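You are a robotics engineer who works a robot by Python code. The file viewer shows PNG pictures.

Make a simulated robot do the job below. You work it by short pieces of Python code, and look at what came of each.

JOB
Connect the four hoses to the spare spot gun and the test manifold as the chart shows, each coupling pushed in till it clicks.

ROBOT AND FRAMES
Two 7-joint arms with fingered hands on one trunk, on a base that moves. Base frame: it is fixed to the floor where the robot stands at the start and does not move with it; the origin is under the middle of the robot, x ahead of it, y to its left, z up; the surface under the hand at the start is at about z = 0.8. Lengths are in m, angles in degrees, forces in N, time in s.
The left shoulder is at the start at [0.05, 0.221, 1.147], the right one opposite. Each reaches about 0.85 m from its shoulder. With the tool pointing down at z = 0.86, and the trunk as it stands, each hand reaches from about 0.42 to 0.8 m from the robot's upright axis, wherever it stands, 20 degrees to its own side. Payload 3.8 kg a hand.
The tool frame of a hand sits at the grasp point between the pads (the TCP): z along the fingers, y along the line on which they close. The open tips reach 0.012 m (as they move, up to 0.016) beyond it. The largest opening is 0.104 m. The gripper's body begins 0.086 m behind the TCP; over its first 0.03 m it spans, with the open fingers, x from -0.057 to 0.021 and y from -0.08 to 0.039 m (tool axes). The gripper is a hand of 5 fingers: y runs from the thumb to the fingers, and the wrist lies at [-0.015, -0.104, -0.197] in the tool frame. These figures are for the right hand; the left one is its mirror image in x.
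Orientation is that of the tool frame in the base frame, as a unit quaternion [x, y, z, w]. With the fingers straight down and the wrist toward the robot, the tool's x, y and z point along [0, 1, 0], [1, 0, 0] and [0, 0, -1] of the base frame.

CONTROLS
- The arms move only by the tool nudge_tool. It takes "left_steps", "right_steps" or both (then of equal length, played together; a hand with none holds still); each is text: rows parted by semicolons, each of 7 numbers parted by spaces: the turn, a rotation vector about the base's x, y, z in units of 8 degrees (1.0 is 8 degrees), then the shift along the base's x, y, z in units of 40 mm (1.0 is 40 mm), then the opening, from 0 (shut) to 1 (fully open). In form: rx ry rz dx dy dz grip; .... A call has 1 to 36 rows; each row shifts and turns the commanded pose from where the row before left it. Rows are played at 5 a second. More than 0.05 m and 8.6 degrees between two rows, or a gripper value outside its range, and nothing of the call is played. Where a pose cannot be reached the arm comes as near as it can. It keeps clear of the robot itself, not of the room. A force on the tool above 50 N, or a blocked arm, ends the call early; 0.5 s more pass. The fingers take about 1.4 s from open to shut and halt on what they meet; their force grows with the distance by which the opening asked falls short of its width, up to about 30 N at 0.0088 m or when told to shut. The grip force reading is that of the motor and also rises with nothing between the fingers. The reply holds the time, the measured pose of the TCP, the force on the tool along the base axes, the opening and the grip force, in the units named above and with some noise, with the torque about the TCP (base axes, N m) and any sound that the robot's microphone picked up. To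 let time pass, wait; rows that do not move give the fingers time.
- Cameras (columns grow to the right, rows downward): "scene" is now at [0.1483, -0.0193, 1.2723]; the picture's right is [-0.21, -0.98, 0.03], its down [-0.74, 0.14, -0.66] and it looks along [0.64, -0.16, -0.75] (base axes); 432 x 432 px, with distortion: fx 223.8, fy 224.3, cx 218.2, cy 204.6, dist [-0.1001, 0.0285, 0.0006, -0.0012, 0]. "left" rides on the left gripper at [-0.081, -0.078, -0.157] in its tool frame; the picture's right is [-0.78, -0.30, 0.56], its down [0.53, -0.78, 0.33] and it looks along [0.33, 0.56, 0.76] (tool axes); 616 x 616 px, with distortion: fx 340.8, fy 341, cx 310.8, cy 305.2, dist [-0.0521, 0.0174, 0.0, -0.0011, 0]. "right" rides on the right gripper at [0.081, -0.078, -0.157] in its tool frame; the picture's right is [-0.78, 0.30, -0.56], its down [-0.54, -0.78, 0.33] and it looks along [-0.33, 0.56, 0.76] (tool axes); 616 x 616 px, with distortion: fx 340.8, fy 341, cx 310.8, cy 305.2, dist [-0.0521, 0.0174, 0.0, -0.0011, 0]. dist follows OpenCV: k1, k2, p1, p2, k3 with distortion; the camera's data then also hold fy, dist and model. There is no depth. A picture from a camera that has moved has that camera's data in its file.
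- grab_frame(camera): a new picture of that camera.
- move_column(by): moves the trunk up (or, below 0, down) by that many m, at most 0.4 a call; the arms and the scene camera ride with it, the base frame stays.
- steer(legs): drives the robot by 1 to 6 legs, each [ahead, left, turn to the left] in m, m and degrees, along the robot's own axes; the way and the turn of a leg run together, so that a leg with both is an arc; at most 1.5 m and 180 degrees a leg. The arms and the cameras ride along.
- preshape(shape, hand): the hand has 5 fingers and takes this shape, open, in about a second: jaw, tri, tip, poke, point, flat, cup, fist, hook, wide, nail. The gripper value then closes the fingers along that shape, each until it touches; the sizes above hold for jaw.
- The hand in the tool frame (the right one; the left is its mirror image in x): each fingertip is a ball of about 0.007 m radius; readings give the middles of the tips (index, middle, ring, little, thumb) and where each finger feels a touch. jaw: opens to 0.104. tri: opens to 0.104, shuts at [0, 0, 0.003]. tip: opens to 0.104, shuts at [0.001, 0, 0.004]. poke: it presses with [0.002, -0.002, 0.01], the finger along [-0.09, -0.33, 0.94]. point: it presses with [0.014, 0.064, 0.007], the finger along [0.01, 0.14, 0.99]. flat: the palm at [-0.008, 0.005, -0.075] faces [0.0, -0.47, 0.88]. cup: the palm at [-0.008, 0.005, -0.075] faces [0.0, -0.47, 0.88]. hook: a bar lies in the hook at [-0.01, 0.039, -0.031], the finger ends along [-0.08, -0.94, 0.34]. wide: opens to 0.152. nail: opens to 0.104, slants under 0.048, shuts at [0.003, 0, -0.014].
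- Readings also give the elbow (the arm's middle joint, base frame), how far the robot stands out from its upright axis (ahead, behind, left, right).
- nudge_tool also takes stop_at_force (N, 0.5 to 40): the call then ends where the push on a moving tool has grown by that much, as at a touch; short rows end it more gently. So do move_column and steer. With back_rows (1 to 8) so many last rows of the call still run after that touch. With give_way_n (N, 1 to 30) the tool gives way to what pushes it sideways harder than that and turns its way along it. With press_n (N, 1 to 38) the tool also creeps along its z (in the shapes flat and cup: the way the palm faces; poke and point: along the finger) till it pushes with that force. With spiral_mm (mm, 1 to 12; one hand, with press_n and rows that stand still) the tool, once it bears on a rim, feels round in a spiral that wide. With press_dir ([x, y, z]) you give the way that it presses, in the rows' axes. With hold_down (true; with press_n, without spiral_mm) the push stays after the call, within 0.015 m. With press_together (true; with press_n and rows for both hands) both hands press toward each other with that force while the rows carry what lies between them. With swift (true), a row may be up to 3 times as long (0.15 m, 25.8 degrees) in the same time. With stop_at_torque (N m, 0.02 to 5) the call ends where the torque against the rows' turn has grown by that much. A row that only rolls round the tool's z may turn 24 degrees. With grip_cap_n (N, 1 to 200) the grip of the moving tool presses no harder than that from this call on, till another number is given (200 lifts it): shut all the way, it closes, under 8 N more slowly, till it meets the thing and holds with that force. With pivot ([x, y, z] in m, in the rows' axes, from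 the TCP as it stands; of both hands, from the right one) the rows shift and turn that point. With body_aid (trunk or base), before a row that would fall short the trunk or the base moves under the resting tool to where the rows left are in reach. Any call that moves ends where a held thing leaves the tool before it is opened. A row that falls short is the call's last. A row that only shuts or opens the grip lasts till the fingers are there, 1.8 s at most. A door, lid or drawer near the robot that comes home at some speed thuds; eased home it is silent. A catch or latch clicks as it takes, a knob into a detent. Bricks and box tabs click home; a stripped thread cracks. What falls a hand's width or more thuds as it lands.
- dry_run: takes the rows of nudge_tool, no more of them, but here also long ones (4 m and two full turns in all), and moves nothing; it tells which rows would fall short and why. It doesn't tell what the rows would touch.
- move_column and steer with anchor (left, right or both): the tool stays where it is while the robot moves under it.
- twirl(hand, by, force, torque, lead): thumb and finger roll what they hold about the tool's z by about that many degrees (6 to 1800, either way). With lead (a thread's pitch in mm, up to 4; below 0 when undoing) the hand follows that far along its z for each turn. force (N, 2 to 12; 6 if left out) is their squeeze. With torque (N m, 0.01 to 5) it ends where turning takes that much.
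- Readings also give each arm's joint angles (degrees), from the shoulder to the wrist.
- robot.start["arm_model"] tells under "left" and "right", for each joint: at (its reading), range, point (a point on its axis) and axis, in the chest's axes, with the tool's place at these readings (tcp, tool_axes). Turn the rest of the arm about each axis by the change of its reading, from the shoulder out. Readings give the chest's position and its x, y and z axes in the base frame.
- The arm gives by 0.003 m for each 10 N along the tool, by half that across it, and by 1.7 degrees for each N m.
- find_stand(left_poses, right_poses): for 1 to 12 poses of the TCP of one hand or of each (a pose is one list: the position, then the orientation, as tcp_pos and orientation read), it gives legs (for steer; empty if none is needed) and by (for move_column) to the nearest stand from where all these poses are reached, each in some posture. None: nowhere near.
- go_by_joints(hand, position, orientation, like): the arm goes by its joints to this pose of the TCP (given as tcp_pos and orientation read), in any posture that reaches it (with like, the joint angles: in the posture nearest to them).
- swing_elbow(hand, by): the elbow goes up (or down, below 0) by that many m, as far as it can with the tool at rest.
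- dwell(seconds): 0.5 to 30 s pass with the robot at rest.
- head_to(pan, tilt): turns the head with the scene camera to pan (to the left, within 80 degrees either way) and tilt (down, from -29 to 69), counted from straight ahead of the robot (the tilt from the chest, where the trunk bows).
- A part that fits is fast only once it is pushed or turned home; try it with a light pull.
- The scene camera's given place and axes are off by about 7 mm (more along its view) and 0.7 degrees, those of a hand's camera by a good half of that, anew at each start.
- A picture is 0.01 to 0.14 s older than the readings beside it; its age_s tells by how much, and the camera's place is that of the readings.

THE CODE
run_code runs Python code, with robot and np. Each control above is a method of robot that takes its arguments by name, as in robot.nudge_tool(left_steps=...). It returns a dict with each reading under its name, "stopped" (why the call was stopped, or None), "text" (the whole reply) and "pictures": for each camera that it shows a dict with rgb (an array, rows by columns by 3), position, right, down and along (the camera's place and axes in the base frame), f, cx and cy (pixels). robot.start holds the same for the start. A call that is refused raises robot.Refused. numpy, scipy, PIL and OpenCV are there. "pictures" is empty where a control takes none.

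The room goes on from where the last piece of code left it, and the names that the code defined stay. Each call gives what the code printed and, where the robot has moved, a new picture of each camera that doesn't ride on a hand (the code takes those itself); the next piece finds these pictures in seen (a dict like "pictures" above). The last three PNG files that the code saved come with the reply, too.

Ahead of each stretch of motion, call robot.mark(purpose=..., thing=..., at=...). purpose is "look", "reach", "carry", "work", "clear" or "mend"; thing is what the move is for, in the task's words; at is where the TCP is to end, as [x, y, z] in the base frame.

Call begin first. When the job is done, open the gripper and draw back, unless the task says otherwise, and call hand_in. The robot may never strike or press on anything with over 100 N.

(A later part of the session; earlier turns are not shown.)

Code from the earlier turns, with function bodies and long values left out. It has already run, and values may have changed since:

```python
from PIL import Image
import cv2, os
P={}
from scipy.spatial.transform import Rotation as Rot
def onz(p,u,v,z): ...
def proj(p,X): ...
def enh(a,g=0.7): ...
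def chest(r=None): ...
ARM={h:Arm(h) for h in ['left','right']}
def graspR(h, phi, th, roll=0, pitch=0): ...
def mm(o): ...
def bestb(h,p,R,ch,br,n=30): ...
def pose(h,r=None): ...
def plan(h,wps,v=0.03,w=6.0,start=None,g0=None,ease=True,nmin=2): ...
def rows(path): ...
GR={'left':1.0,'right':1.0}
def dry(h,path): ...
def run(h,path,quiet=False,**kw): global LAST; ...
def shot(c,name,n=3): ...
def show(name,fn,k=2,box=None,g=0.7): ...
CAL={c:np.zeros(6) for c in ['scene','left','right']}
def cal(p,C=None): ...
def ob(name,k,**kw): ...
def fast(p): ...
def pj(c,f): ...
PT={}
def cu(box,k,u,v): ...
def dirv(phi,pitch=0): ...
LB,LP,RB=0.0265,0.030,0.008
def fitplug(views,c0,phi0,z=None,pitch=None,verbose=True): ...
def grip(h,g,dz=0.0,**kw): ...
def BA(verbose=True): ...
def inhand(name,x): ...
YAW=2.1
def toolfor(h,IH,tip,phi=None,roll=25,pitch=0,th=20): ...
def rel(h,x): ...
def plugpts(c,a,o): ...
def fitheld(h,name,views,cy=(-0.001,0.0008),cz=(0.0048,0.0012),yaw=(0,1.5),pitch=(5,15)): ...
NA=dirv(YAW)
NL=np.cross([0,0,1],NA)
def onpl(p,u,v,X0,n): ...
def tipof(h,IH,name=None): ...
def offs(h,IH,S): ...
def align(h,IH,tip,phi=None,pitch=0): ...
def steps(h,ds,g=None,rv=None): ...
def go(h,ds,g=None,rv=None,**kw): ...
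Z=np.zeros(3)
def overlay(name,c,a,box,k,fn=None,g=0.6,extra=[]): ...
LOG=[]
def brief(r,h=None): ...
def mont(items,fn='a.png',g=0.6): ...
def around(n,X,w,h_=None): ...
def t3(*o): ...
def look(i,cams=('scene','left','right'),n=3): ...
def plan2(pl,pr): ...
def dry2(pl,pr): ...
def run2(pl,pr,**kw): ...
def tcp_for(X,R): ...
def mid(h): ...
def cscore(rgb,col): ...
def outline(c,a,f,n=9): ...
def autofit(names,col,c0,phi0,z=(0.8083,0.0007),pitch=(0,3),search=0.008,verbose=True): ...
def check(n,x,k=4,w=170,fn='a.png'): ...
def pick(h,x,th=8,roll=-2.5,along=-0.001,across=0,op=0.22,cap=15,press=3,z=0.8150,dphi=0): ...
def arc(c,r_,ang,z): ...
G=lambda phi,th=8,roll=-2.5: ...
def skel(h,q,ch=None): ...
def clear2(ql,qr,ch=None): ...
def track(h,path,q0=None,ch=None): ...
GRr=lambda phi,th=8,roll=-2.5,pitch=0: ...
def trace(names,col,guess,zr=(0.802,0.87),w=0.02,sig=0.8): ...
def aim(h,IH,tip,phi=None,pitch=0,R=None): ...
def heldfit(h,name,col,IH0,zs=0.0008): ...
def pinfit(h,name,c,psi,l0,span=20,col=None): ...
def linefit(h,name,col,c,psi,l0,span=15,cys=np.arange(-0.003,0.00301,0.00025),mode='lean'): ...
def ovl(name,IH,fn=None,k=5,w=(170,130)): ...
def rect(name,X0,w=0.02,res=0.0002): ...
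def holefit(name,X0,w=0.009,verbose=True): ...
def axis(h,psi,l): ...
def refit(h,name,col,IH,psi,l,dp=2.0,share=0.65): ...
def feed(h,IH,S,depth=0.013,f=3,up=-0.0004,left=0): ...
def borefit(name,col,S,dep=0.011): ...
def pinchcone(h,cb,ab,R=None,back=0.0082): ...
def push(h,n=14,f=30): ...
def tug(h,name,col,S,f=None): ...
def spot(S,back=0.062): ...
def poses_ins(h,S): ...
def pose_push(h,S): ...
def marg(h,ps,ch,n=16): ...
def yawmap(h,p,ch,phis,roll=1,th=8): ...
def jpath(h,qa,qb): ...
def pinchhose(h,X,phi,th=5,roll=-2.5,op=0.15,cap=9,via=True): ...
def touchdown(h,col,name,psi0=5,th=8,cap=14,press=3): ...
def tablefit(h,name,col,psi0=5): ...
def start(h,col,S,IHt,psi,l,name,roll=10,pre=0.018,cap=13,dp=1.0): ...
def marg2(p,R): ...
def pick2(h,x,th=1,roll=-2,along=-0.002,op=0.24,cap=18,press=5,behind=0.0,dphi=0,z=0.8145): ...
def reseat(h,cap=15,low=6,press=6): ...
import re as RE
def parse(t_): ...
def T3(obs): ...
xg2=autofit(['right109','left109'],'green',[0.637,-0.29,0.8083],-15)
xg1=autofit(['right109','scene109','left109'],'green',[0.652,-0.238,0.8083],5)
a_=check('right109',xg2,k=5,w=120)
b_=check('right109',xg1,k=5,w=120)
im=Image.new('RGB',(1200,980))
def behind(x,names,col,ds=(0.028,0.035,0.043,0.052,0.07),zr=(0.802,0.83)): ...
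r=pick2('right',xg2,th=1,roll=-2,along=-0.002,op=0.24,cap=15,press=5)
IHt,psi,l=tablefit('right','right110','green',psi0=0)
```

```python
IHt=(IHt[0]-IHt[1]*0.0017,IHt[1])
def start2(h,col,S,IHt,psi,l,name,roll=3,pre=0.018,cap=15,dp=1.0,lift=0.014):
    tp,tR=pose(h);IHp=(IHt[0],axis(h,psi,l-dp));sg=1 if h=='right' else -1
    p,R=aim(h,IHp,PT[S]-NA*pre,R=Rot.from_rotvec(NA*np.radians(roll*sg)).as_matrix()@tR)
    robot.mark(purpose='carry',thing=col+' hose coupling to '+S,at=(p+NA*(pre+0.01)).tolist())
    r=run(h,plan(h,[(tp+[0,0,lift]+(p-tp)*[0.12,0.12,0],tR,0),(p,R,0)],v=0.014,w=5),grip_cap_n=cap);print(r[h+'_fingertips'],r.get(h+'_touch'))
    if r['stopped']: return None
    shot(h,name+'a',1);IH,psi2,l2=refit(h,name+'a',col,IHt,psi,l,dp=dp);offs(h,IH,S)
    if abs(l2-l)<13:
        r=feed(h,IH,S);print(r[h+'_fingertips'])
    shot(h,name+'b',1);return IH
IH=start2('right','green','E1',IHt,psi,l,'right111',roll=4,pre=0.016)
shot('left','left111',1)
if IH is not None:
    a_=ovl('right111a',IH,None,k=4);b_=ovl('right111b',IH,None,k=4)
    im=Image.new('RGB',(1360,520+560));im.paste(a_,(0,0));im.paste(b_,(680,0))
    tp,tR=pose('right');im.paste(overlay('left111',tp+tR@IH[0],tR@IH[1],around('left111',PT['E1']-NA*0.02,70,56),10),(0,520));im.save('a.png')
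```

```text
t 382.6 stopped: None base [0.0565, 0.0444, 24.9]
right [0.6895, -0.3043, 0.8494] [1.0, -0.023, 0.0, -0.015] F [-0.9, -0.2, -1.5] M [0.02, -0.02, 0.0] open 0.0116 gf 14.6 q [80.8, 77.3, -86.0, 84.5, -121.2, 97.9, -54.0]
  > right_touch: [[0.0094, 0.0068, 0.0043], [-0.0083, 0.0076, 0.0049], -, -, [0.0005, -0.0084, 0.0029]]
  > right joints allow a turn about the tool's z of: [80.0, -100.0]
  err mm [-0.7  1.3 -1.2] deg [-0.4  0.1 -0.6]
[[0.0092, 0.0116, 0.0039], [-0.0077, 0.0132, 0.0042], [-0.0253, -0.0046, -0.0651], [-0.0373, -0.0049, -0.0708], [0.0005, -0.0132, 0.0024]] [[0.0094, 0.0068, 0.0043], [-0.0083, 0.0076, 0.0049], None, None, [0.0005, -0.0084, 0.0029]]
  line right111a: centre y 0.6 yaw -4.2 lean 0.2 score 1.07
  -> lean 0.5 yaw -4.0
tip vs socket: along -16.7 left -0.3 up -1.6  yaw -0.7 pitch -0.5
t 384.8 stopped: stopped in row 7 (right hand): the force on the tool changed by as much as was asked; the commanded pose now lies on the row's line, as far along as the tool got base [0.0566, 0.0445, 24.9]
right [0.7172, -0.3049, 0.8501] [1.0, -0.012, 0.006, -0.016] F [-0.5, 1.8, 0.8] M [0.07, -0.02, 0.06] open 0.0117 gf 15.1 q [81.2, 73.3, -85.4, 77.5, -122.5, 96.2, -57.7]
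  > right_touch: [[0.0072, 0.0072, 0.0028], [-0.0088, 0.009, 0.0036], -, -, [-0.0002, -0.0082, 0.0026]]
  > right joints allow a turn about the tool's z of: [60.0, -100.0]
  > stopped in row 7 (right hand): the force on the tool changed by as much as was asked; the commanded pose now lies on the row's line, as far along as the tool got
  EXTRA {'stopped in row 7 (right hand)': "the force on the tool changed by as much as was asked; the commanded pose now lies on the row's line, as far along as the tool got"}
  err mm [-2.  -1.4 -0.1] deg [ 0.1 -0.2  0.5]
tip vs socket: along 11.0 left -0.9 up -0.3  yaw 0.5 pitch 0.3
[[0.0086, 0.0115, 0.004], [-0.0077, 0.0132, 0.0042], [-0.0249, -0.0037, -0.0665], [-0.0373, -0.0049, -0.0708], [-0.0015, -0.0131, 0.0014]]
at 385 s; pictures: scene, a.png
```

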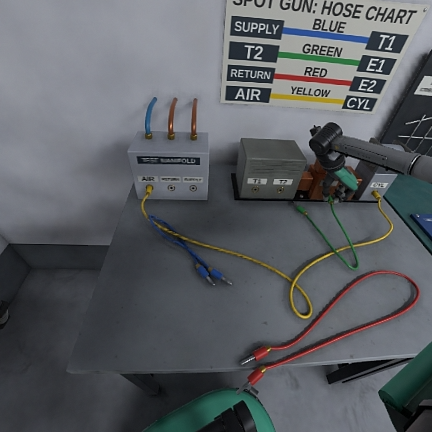

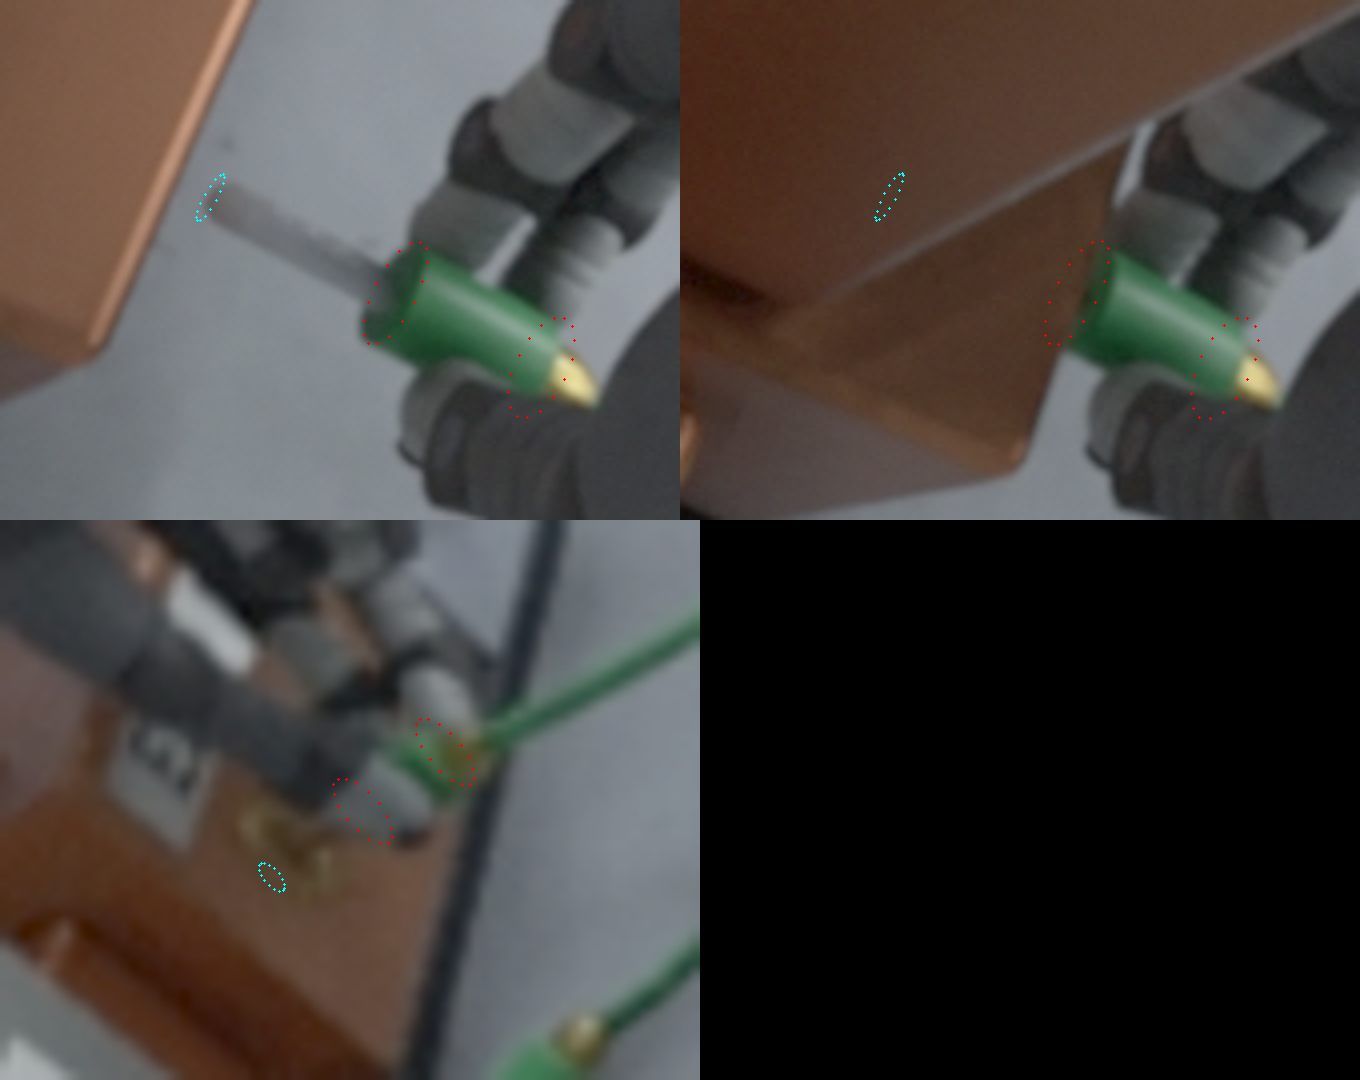

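```python
def seat(h,S,name,col,f=5.5,op=0.3):
    robot.mark(purpose='work',thing=col+' hose coupling into '+S,at=(pose(h)[0]+NA*0.005).tolist())
    p0=pose(h)[0]
    r=robot.nudge_tool(**{h+'_steps':steps(h,[NA*0.003]*3,0)+'; '+steps(h,[Z],op)},stop_at_force=f,back_rows=1);GR[h]=op;brief(r,h);print('adv %.1f'%((pose(h)[0]-p0)@NA*1e3))
    return r
def tocone(h,S,name,col,dep=0.011,th=48,roll=15):
    R=graspR(h,YAW,th,roll);X=PT[S]-NA*(LP+LB+0.0082-dep);p=X-R@np.array([0,0,0.0035]);tp,tR=pose(h)
    robot.mark(purpose='reach',thing=col+' hose coupling at '+S+', by its cone',at=p.tolist())
    pth=plan(h,[(p-NA*0.002+[0,0,0.004],R,0.3)],v=0.01,w=6.5);print('margins',[int(ARM[h].margin(q[None])[0]) for q,e in track(h,pth)])
    r=run(h,pth)
    r=robot.preshape(shape='tip',hand=h);GR[h]=1;brief(r,h)
    shot(h,name,2);cb,ab,d=borefit(name,col,S,dep);overlay(name,cb,ab,around(name,cb+ab*0.01,190,150),5,'a.png');return cb,ab,d
r=seat('right','E1','right112','green')
cb,ab,dep=tocone('right','E1','right112','green')
```

```text
t 387.5 stopped: None base [0.0565, 0.0444, 24.9]
right [0.7179, -0.3051, 0.8489] [1.0, -0.012, 0.005, -0.015] F [-0.7, 0.5, 0.0] M [0.0, 0.0, 0.03] open 0.032 gf 0.1 q [81.2, 72.8, -85.3, 76.8, -122.5, 96.2, -57.9]
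  > left_mean force: [-0.04, -0.01, 0.07]
  > right_mean force: [-1.12, 0.08, 0.62]
  > right joints allow a turn about the tool's z of: [50.0, -100.0]
  > a touch in row 3; it went on from row 4
adv 0.7
margins [18, 20, 23, 26, 31, 33, 29, 23, 18, 14, 10]
t 390.0 stopped: None base [0.0565, 0.0444, 24.9]
right [0.6919, -0.3075, 0.8545] [0.908, -0.035, 0.398, -0.128] F [-0.2, 0.5, 0.9] M [-0.01, -0.02, -0.01] open 0.0323 gf 0.0 q [69.9, 100.2, -91.7, 114.5, -153.1, 61.0, -0.7]
  > right joints allow a turn about the tool's z of: [310.0, -10.0]
  err mm [-0.9 -1.8  0.1] deg [0.1 0.4 0.3]
t 390.9 stopped: None base [0.0565, 0.0444, 24.9]
right [0.692, -0.3075, 0.8544] [0.908, -0.035, 0.398, -0.128] F [0.5, -0.4, 0.2] M [-0.03, 0.01, -0.03] open 0.0961 gf 0.0 q [69.9, 100.2, -91.7, 114.5, -153.0, 61.1, -0.8]
bore E1: depth 9.5 mm yaw 2.6 pitch 5.3 score 18.2
at 391 s; pictures: scene, a.png
```

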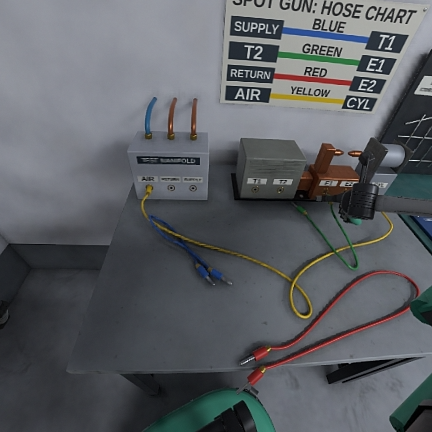

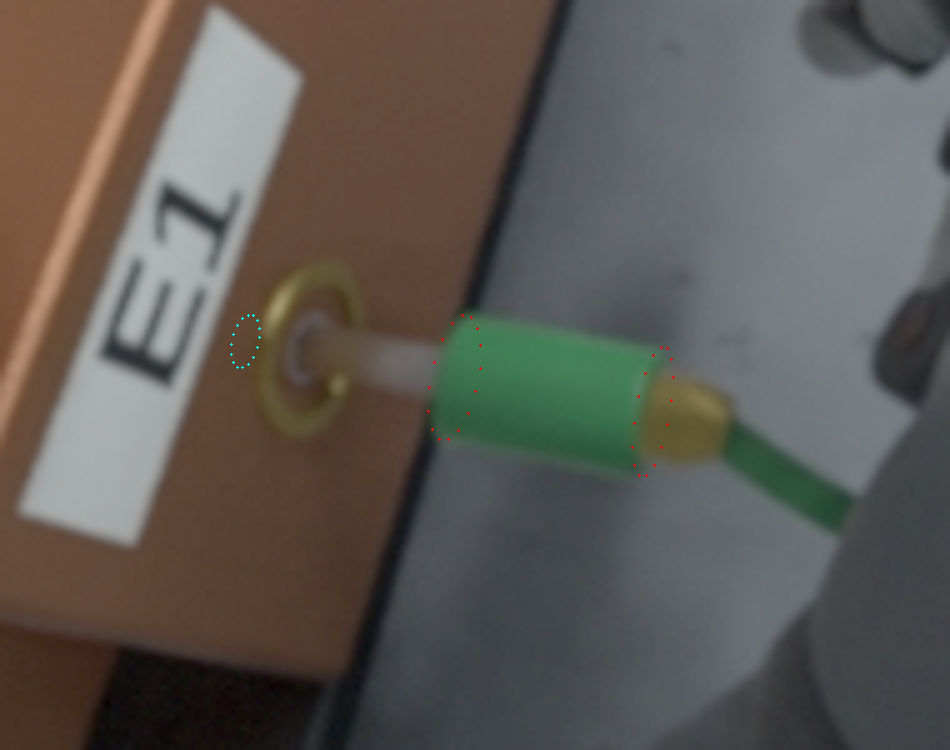

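```python
shot('left','left112',3)
x=autofit(['right112','left112'],'green',cb,YAW+2,z=(cb[2],0.004),pitch=(4,5),search=0.002)
a=dirv(x[3],x[4]);t=(PT['E1']-x[:3])@NA/(a@NA);e=x[:3]+a*t-PT['E1'];print('axis at mouth: left %.1f up %.1f depth %.1f'%(e@NL*1e3,e[2]*1e3,(LP+LB/2-t)*1e3),'bore centre',cb)
a_=overlay('left112',cb,ab,around('left112',cb+ab*0.01,60,46),12,extra=[]);
I,X_,uv=rect('right112',PT['E1'],0.016,0.00007);I=np.ascontiguousarray(enh(I));c_=I.shape[0]//2;cv2.drawMarker(I,(c_,c_),(255,0,0),cv2.MARKER_CROSS,30,1)
I2,X_,uv=rect('left112',PT['E1'],0.016,0.00007);I2=np.ascontiguousarray(enh(I2));cv2.drawMarker(I2,(c_,c_),(255,0,0),cv2.MARKER_CROSS,30,1)
im=Image.new('RGB',(1200,1020));im.paste(a_,(0,0));im.paste(Image.fromarray(I),(0,560));im.paste(Image.fromarray(I2),(500,560));im.save('a.png')
```

```text
auto [ 0.7186 -0.306   0.8431] phi 2.8 pitch 0.9 score 37.7
axis at mouth: left -1.4 up -4.5 depth 10.7 bore centre [ 0.7175 -0.3057  0.845 ]
at 391 s; pictures: a.png
```

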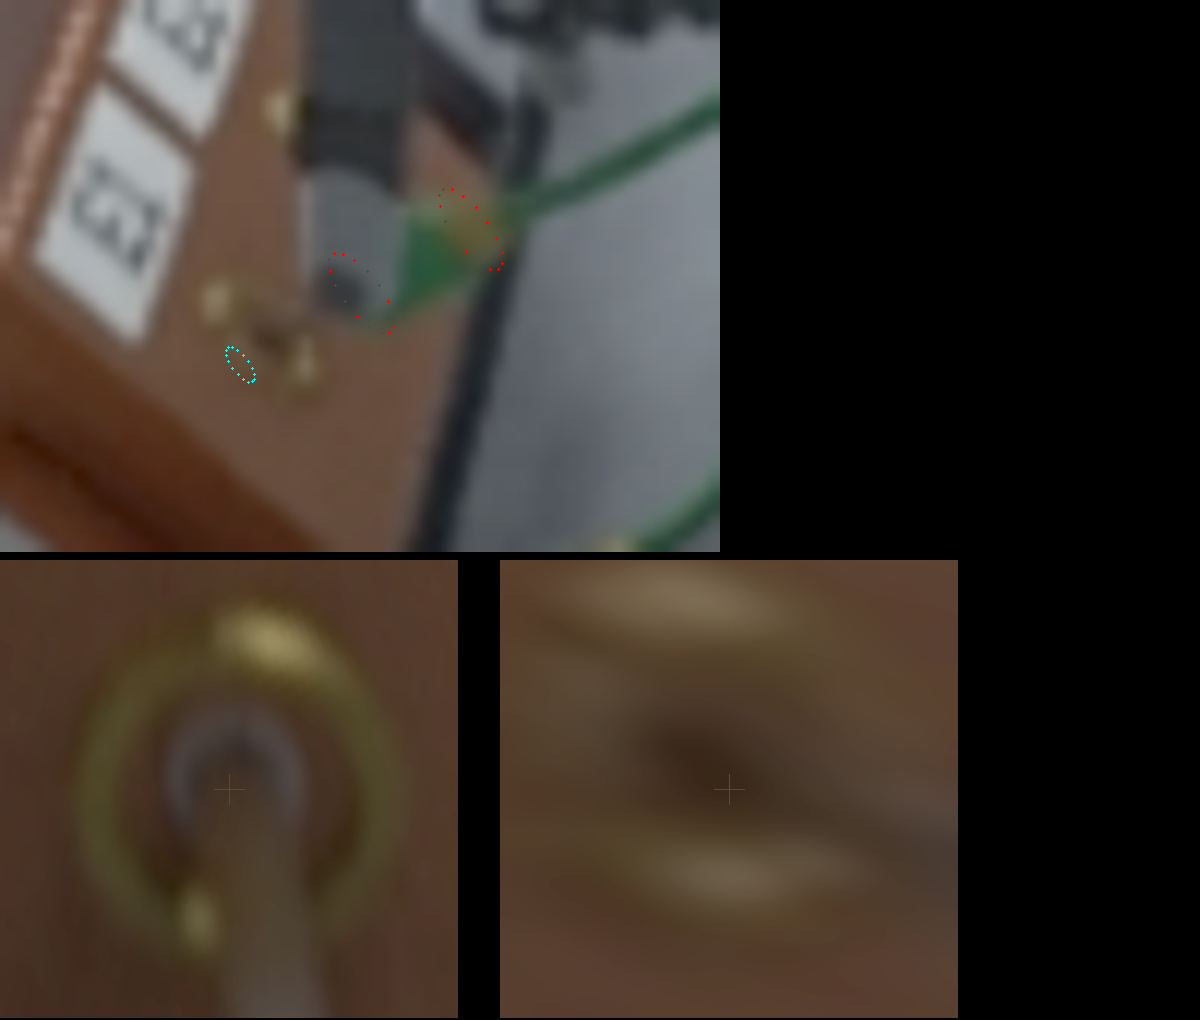

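```python
def home(h,S,col,cb,ab,dep,f=32,share=0.85,n=14):
    r=pinchcone(h,cb-[0,0,0.0005],ab)
    X=cb-ab*(LB/2+0.0082);d=X-PT[S];d=-(d-NA*(d@NA));print('straighten',(d*1e3).round(1))
    robot.mark(purpose='work',thing=col+' hose coupling into '+S,at=(pose(h)[0]+NA*(0.034-dep)+d).tolist())
    p0=pose(h)[0]
    r=robot.nudge_tool(**{h+'_steps':steps(h,[d*share/2]*2+[Z]*(n-2),0)},grip_cap_n=30,press_n=f,press_dir=NA.tolist());brief(r,h)
    print('advanced %.1f mm'%((pose(h)[0]-p0)@NA*1e3),'heard',r.get('heard'),r[h+'_fingertips']);return r
r=home('right','E1','green',cb,ab,dep)
shot('right','right113',1);cb2,ab2,d2=borefit('right113','green','E1',0.028);overlay('right113',cb2,ab2,around('right113',cb2+ab2*0.0,190,150),5,'a.png')
```

```text
err [-1.8 -0.6 -0.5]
t 394.6 stopped: None base [0.0565, 0.0444, 24.9]
right [0.6915, -0.3077, 0.8454] [0.908, -0.036, 0.398, -0.127] F [-0.4, 0.2, 2.2] M [0.02, 0.04, -0.06] open 0.002 gf 19.9 q [69.1, 99.3, -92.5, 113.7, -154.2, 60.6, 0.8]
  > left_mean force: [0.07, 0.29, -0.17]
  > right_mean force: [-1.38, 1.15, 1.56]
  > right_touch: [[0.0019, 0.0053, 0.0048], -, -, -, [0.0013, -0.0034, 0.0047]]
  > right joints allow a turn about the tool's z of: [310.0, -10.0]
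mid vs cone along -1.5 left 0.4 up 0.6 [0.001, 0.0088, 0.0039] [0.0003, -0.0088, 0.0036]
straighten [-0.1  2.4  5.1]
t 397.5 stopped: None base [0.0565, 0.0444, 24.9]
right [0.697, -0.3066, 0.8481] [0.91, -0.04, 0.392, -0.125] F [-30.9, 0.1, -0.4] M [0.03, 0.12, -0.05] open 0.0029 gf 30.4 q [69.3, 98.0, -91.4, 112.0, -151.9, 61.2, -1.4]
  > left_mean force: [0.09, 0.02, -0.08]
  > right_mean force: [-28.86, -0.93, -0.58]
  > right_touch: [[0.0018, 0.0062, 0.0041], -, -, -, [0.001, -0.0044, 0.0044]]
  > right joints allow a turn about the tool's z of: [310.0, -10.0]
advanced 5.5 mm heard None [[0.001, 0.0088, 0.0039], [-0.008, -0.0024, -0.0577], [-0.026, -0.0042, -0.0661], [-0.0368, -0.0049, -0.0704], [-0.0005, -0.009, 0.0032]]
bore E1: depth 11.9 mm yaw 6.2 pitch 3.9 score 15.9
at 398 s; pictures: scene, a.png
```

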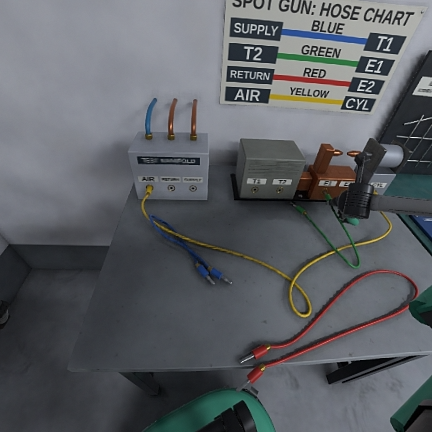

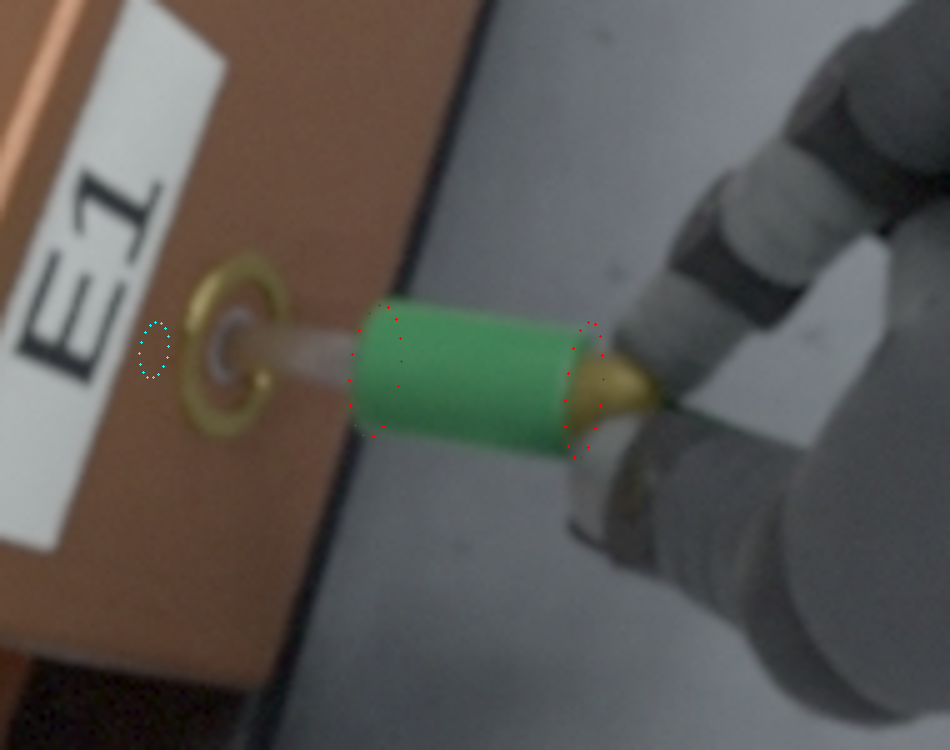

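```python
for t_ in LOG:
    d=parse(t_)
    try: tt=float(d['time_s'])
    except: continue
    if 44<tt<58 or 246<tt<263 or tt>393: print(tt,d['right_tcp_pos'],d['right_contact_force'],d.get('right_mean force'),d['right_moment'],d['right_opening'],d['right_grasp_force'],d.get('heard'))
shot('right','right114',3);shot('left','left114',3)
p=cal(P['right114']);box=around('right114',cb2,190,150);k=6
im=np.array(Image.fromarray(enh(p['rgb'],0.6)).crop(box).resize((190*k,150*k),Image.BICUBIC))
for s_ in np.arange(0,0.08,0.003):
    q=(proj(p,PT['E1']-NA*s_)[0]-box[:2]+.5)*k;cv2.circle(im,(int(q[0]),int(q[1])),2,(255,0,0),-1)
Image.fromarray(im).save('a.png')
p=cal(P['left114']);box=around('left114',cb2,70,56);k=14
im=np.array(Image.fromarray(enh(p['rgb'],0.6)).crop(box).resize((70*k,56*k),Image.BICUBIC))
for s_ in np.arange(0,0.08,0.003):
    q=(proj(p,PT['E1']-NA*s_)[0]-box[:2]+.5)*k;cv2.circle(im,(int(q[0]),int(q[1])),2,(255,0,0),-1)
Image.fromarray(im).save('b.png')
```

```text
47.7 [0.6761, 0.246, 0.8499] [-1.8, 0.4, 0.9] None [0.0, 0.03, -0.07] 0.0018 20.0 None
49.2 [0.6813, 0.2488, 0.8519] [-18.1, -3.3, 1.8] [-12.4, -1.6, 0.88] [-0.06, 0.1, -0.21] 0.0016 27.8 None
50.9 [0.684, 0.2463, 0.8513] [-23.9, -0.8, 2.6] [-22.18, -1.54, 2.92] [0.01, 0.14, -0.22] 0.0016 27.9 None
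52.9 [0.6964, 0.2468, 0.8546] [-20.7, -1.9, 3.4] [-23.25, -1.46, 2.72] [0.03, 0.09, -0.18] 0.0017 28.1 snap
53.7 [0.6971, 0.2482, 0.8534] [-27.3, -2.6, 2.7] [-24.91, -1.76, 2.46] [-0.01, 0.1, -0.24] 0.002 28.5 None
55.1 [0.6962, 0.2475, 0.8524] [-15.1, -1.9, 3.6] [-15.45, -1.59, 2.4] [0.01, 0.07, -0.14] 0.0019 28.1 None
56.4 [0.6927, 0.2465, 0.8518] [6.9, 2.6, 4.3] [5.92, 3.54, 3.87] [0.03, -0.04, -0.03] 0.0015 27.6 None
247.4 [0.6982, -0.4847, 0.8521] [0.0, 0.0, 0.4] None [-0.01, 0.0, 0.02] 0.0373 0.1 None
248.3 [0.6981, -0.4851, 0.8519] [-0.4, 0.6, 0.3] None [-0.02, -0.02, -0.03] 0.0967 0.1 None
253.6 [0.7027, -0.4858, 0.8482] [-1.0, -0.4, 0.7] [-1.33, -0.07, -0.27] [-0.01, 0.0, -0.05] 0.0019 19.0 None
256.9 [0.7159, -0.4874, 0.8509] [-30.1, 1.7, 1.8] [-22.19, 2.42, 1.59] [0.03, 0.14, -0.21] 0.0013 28.3 None
259.2 [0.7264, -0.4878, 0.8505] [-21.8, -0.7, 1.5] [-27.35, -0.86, 2.6] [0.02, 0.05, -0.21] 0.0006 29.9 snap
260.3 [0.7252, -0.4863, 0.8494] [8.6, -5.0, 1.3] [7.85, -5.94, 1.63] [0.0, 0.01, -0.27] 0.0002 29.7 None
261.0 [0.7238, -0.4836, 0.8482] [0.0, -0.9, 0.1] None [-0.01, -0.01, -0.03] 0.0231 0.1 None
394.6 [0.6915, -0.3077, 0.8454] [-0.4, 0.2, 2.2] [-1.38, 1.15, 1.56] [0.02, 0.04, -0.06] 0.002 19.9 None
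397.5 [0.697, -0.3066, 0.8481] [-30.9, 0.1, -0.4] [-28.86, -0.93, -0.58] [0.03, 0.12, -0.05] 0.0029 30.4 None
at 398 s; pictures: a.png, b.png
```

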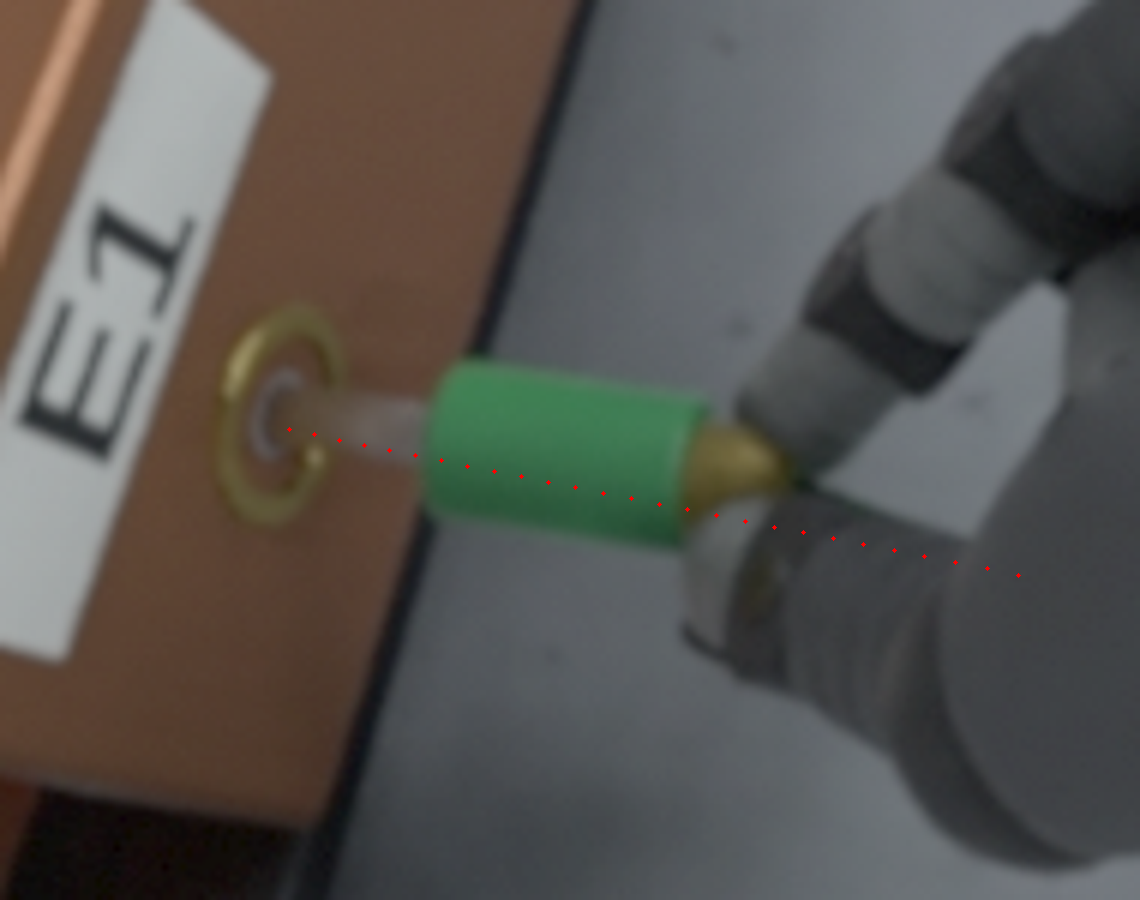

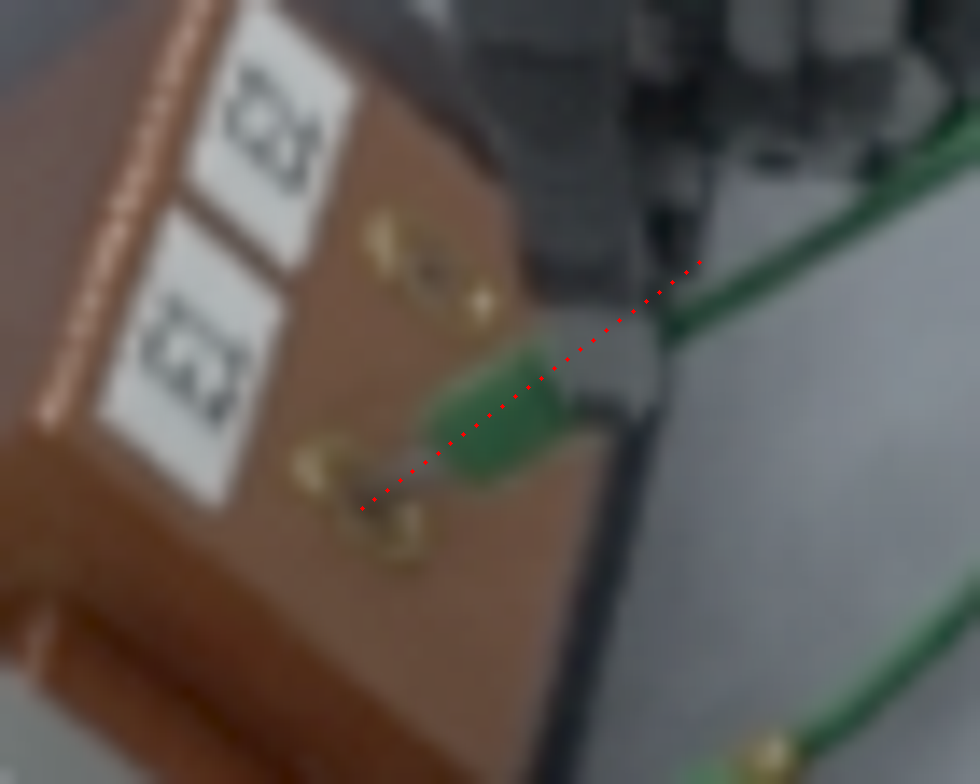

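```python
def press(h,d,f=33,n=12):
    p0=pose(h)[0];d=np.array(d)
    r=robot.nudge_tool(**{h+'_steps':steps(h,[d/3]*3+[Z]*(n-3),0)},grip_cap_n=30,press_n=f,press_dir=NA.tolist());brief(r,h)
    print('advanced %.1f mm'%((pose(h)[0]-p0)@NA*1e3),'heard',r.get('heard'),r[h+'_fingertips']);return r
r=press('right',NL*0.0015+[0,0,0.003],34,12)
shot('right','right115',1);cb2,ab2,d2=borefit('right115','green','E1',0.025);overlay('right115',cb2,ab2,around('right115',cb2+ab2*0.0,190,150),5,'a.png')
```

```text
t 400.1 stopped: None base [0.0564, 0.0444, 24.8]
right [0.7156, -0.3035, 0.8518] [0.91, -0.04, 0.393, -0.124] F [-35.4, -0.8, 1.9] M [0.03, 0.07, -0.1] open 0.003 gf 29.4 q [69.7, 95.2, -89.8, 108.1, -149.9, 61.2, -4.1]
  > left_mean force: [0.13, -0.03, 0.03]
  > right_mean force: [-24.46, -0.36, 0.67]
  > right_touch: [[0.0022, 0.005, 0.0053], -, -, -, [0.0001, -0.0045, 0.0032]]
  > right joints allow a turn about the tool's z of: [310.0, -10.0]
  > heard: snap
  EXTRA {'heard': 'snap'}
advanced 18.7 mm heard snap [[0.001, 0.0088, 0.0039], [-0.008, -0.0024, -0.0577], [-0.026, -0.0042, -0.0661], [-0.0377, -0.0056, -0.0706], [-0.0005, -0.009, 0.0032]]
bore E1: depth 31.0 mm yaw 5.5 pitch 1.6 score 14.5
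at 400 s; pictures: scene, a.png
```

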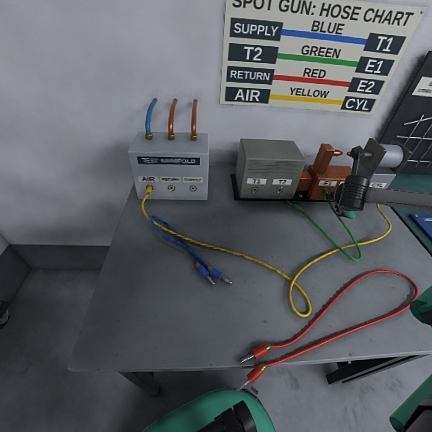

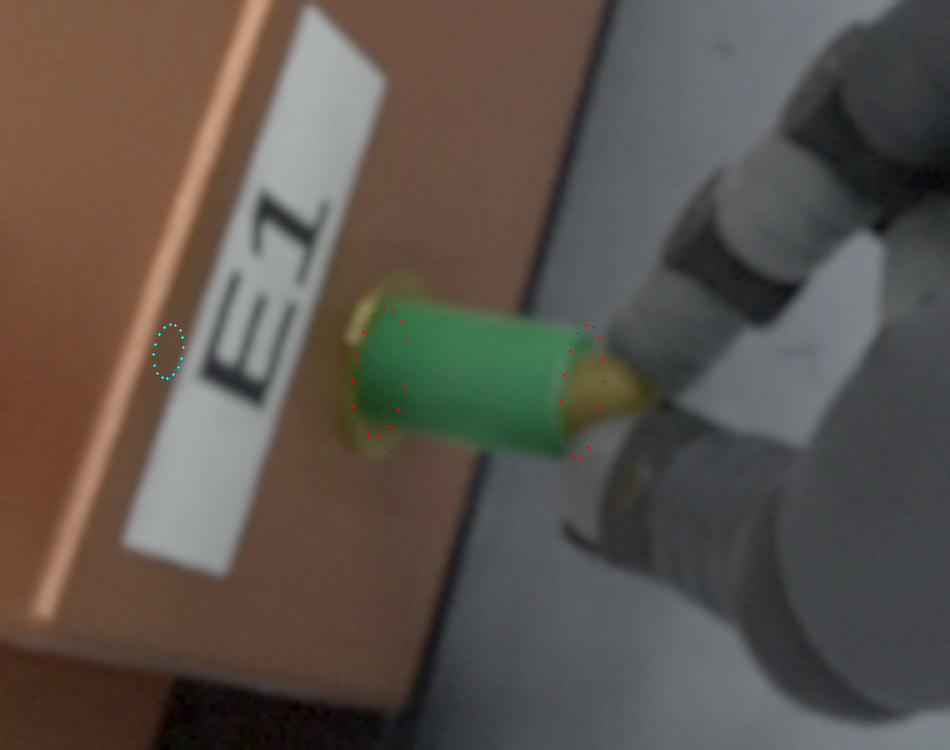

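```python
robot.mark(purpose='work',thing='green hose coupling in E1, light pull',at=(pose('right')[0]-NA*0.003).tolist())
tug('right','right116','green','E1',f=33)
look(116,('scene','left'))
show('scene116','a.png',k=2.5);show('left116','b.png',k=1.6);show('right116','c.png',k=1.6)
```

```text
t 401.5 stopped: None base [0.0568, 0.0444, 24.9]
right [0.711, -0.3038, 0.8523] [0.907, -0.037, 0.399, -0.127] F [6.7, -1.4, 0.6] M [-0.01, 0.01, -0.1] open 0.0025 gf 30.1 q [68.9, 97.1, -89.8, 110.9, -152.2, 61.2, -1.4]
  > left_mean force: [0.17, -0.11, -0.13]
  > right_mean force: [6.8, -2.84, -0.04]
  > right_touch: [[0.0021, 0.0039, 0.0053], -, -, -, [0.0019, -0.0041, 0.005]]
  > right joints allow a turn about the tool's z of: [310.0, -10.0]
pull 6.7 N
t 402.2 stopped: None base [0.0564, 0.0445, 24.9]
right [0.7092, -0.3031, 0.8515] [0.908, -0.036, 0.398, -0.127] F [0.0, 0.2, 0.2] M [0.01, -0.02, 0.0] open 0.0237 gf 0.0 q [68.9, 97.1, -89.8, 111.1, -152.0, 61.2, -1.7]
  > right joints allow a turn about the tool's z of: [310.0, -10.0]
bore E1: depth 32.6 mm yaw 2.3 pitch 1.7 score 16.9
at 402 s; pictures: scene, a.png, b.png, c.png
```

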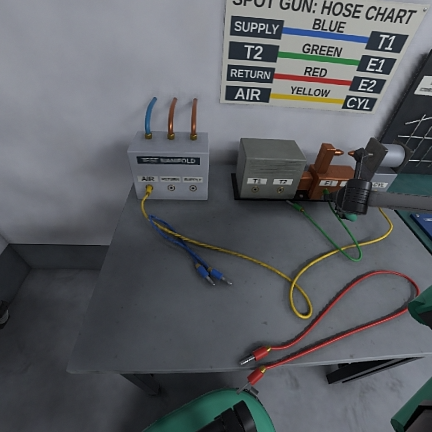

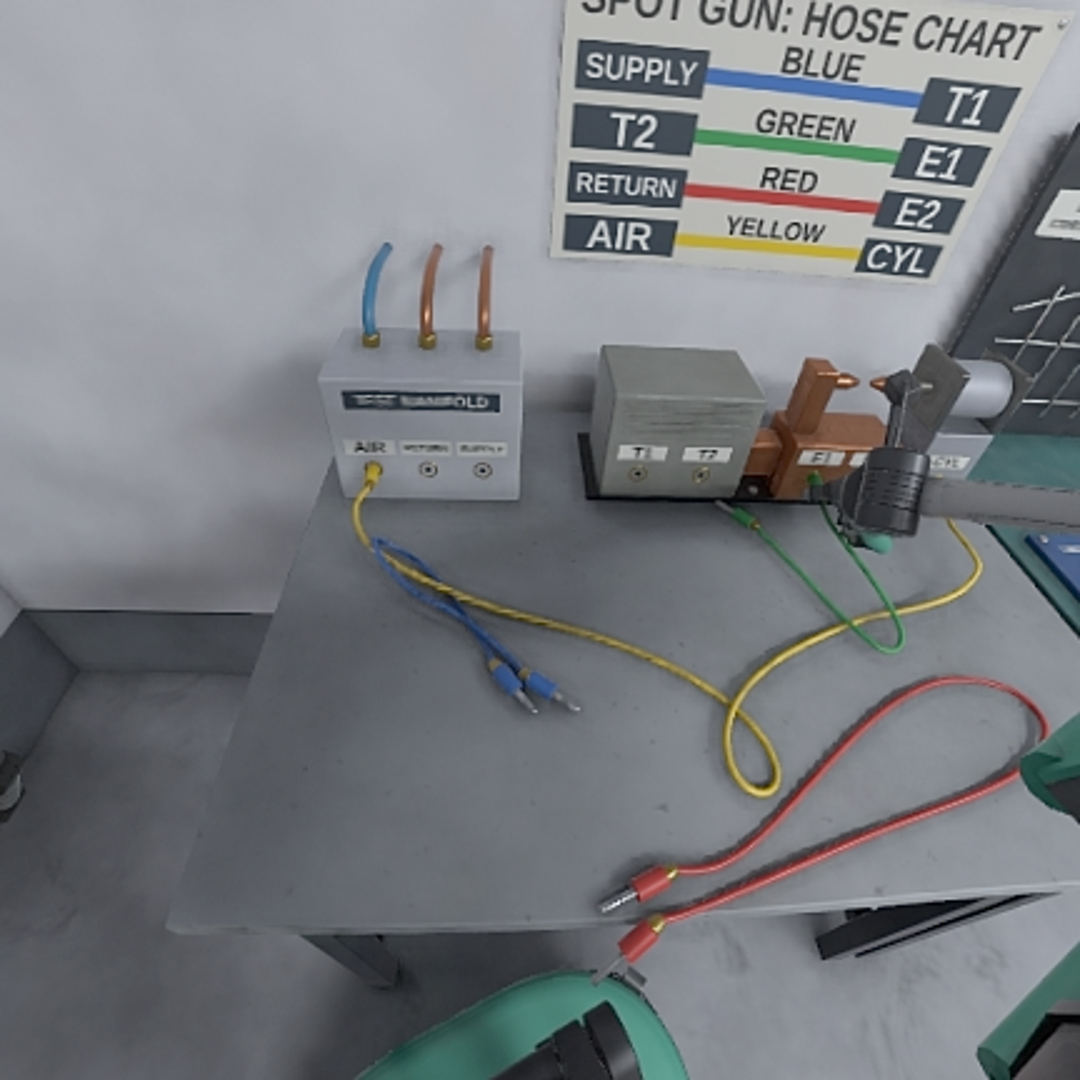

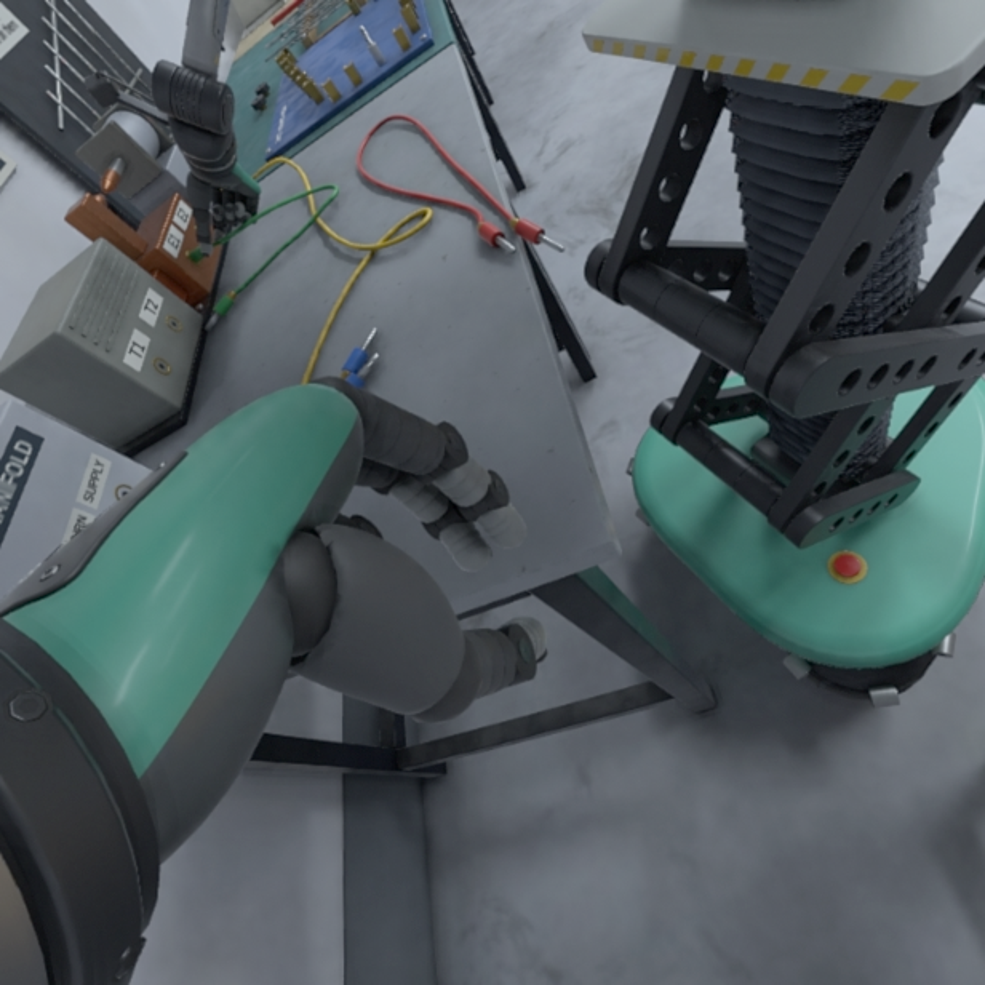

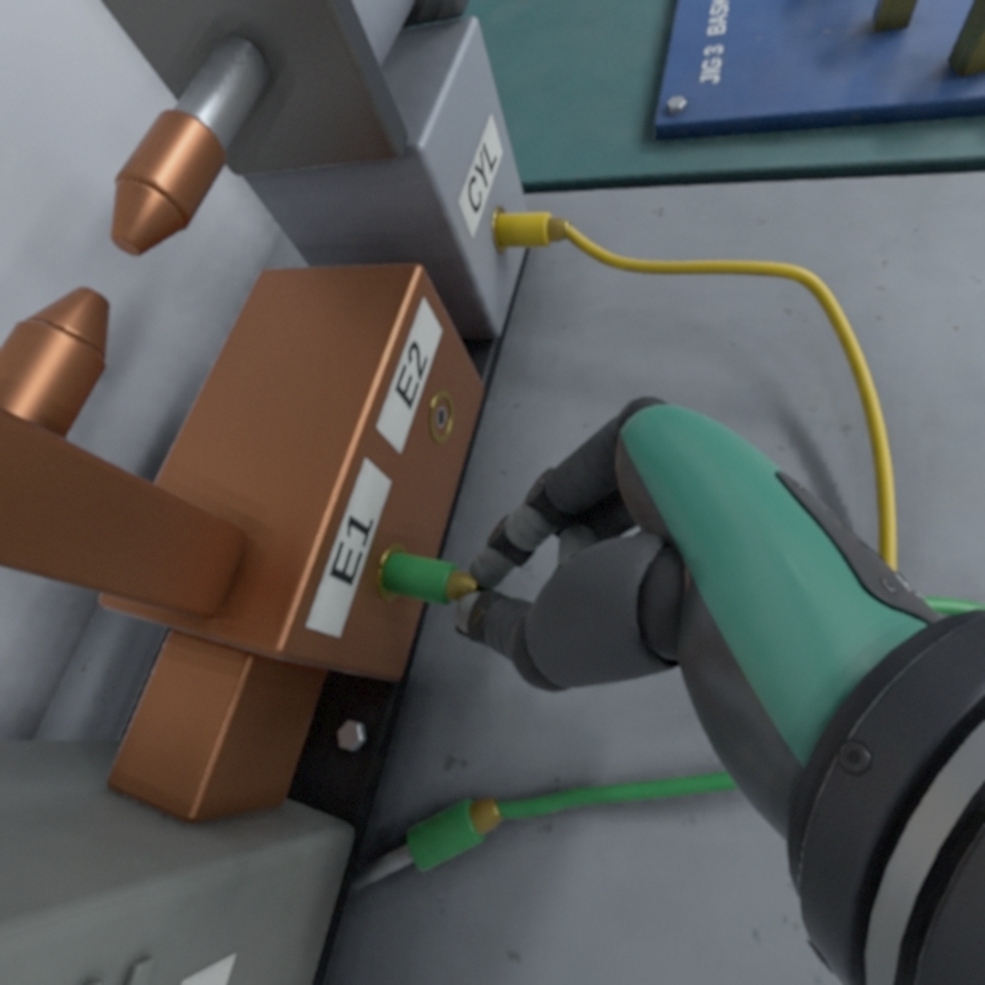

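```python
c_=onz(cal(P['right116']),447/1.6,835/1.6,0.8083);print(c_)
xg1=autofit(['right116','scene116','left116'],'green',c_,30)
H=behind(xg1,['right116','left116','scene116'],'green',ds=(0.028,0.035,0.043,0.052,0.07,0.09))
check('right116',xg1,k=5,w=200)
ch=chest()
for f in (5,12,20,28): print(f,bestb('right',[0.675,-0.222,0.812],GRr(f,6,-2),ch,1,30))
```

```text
[ 0.7151 -0.2152  0.8083]
auto [ 0.7161 -0.2148  0.8076] phi 41.2 pitch 1.3 score 68.8
[ 0.6932 -0.2311  0.8065] 0.84
[ 0.6863 -0.2339  0.8055] 0.89
[ 0.679  -0.2377  0.8055] 0.86
[ 0.6712 -0.2424  0.805 ] 0.87
[ 0.6545 -0.2506  0.8045] 0.76
[ 0.6394 -0.2638  0.802 ] 0.5
heading 27.2
5 (21, [92, 71, -107, 96, -125, 94, -37])
12 (24, [93, 74, -109, 99, -128, 91, -42])
20 (28, [102, 76, -119, 103, -130, 85, -46])
28 (29, [97, 80, -114, 106, -135, 82, -53])
at 402 s; pictures: a.png
```

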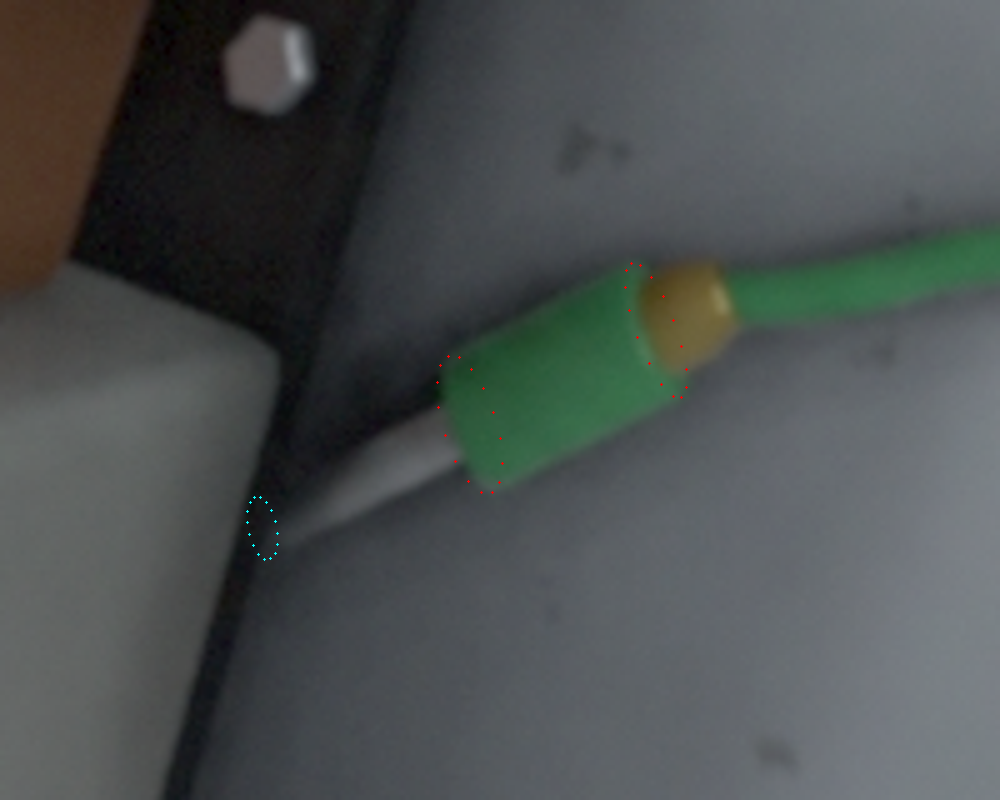

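```python
h='right'
robot.mark(purpose='reach',thing='green hose coupling for T2',at=[0.7146,-0.216,0.812])
r=robot.preshape(shape='tri',hand=h);GR[h]=1;brief(r,h)
tp,tR=pose(h)
wp=[(tp+[-0.012,0.003,0.028],GRr(6,40,13),0.7),(np.array([0.69,-0.25,0.875]),GRr(30,15,4),0.3),(np.array([0.708,-0.221,0.838]),GRr(46,3,-1),0.22)]
pa=plan(h,wp,v=0.018,w=6)
tq=track(h,pa);print(len(pa),[int(ARM[h].margin(q[None])[0]) for q,e in tq],tq[-1][0].round())
r=dry(h,pa)
if 'every row' in r['text']:
    r=run(h,pa,stop_at_force=6) if False else run(h,pa)
    look(117,n=2)
    xg1=autofit(['right117','right116'],'green',xg1[:3],xg1[3],search=0.003)
    show('scene117','a.png',k=5,box=(200,110,420,280));show('left117','b.png',k=4,box=(0,60,280,290));check('right117',xg1,k=4,w=260,fn='c.png')
```

```text
t 403.2 stopped: None base [0.0566, 0.0444, 24.9]
right [0.7088, -0.3034, 0.8513] [0.908, -0.035, 0.398, -0.128] F [0.3, 0.3, -0.7] M [0.01, -0.01, 0.04] open 0.0999 gf 0.1 q [68.8, 97.2, -89.8, 111.1, -152.0, 61.1, -1.7]
15 [11, 15, 18, 22, 24, 26, 28, 30, 31, 33, 31, 30, 29, 28, 27] [  71.   82.  -80.  103. -137.   75.  -78.]
dry 14 rows: every row is in reach
right fingertips at the last pose, as now bent (base frame): [[0.755, -0.254, 0.837], [0.739, -0.263, 0.835], [0.683, -0.235, 0.892], [0.673, -0.242, 0.898], [0.666, -0.179, 0.836]]
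t 406.4 stopped: None base [0.0565, 0.0444, 24.9]
right [0.7078, -0.2189, 0.8392] [0.922, 0.387, 0.027, -0.002] F [0.8, -0.3, 0.5] M [0.0, 0.01, -0.01] open 0.0227 gf 0.0 q [68.4, 82.1, -77.1, 102.6, -137.0, 76.1, -78.4]
  > right joints allow a turn about the tool's z of: [140.0, -60.0]
  err mm [-0.2  2.1  1.2] deg [-0.   0.1 -0.5]
auto [ 0.7159 -0.2146  0.8051] phi 41.0 pitch -2.5 score 39.0
at 406 s; pictures: scene, a.png, b.png, c.png
```

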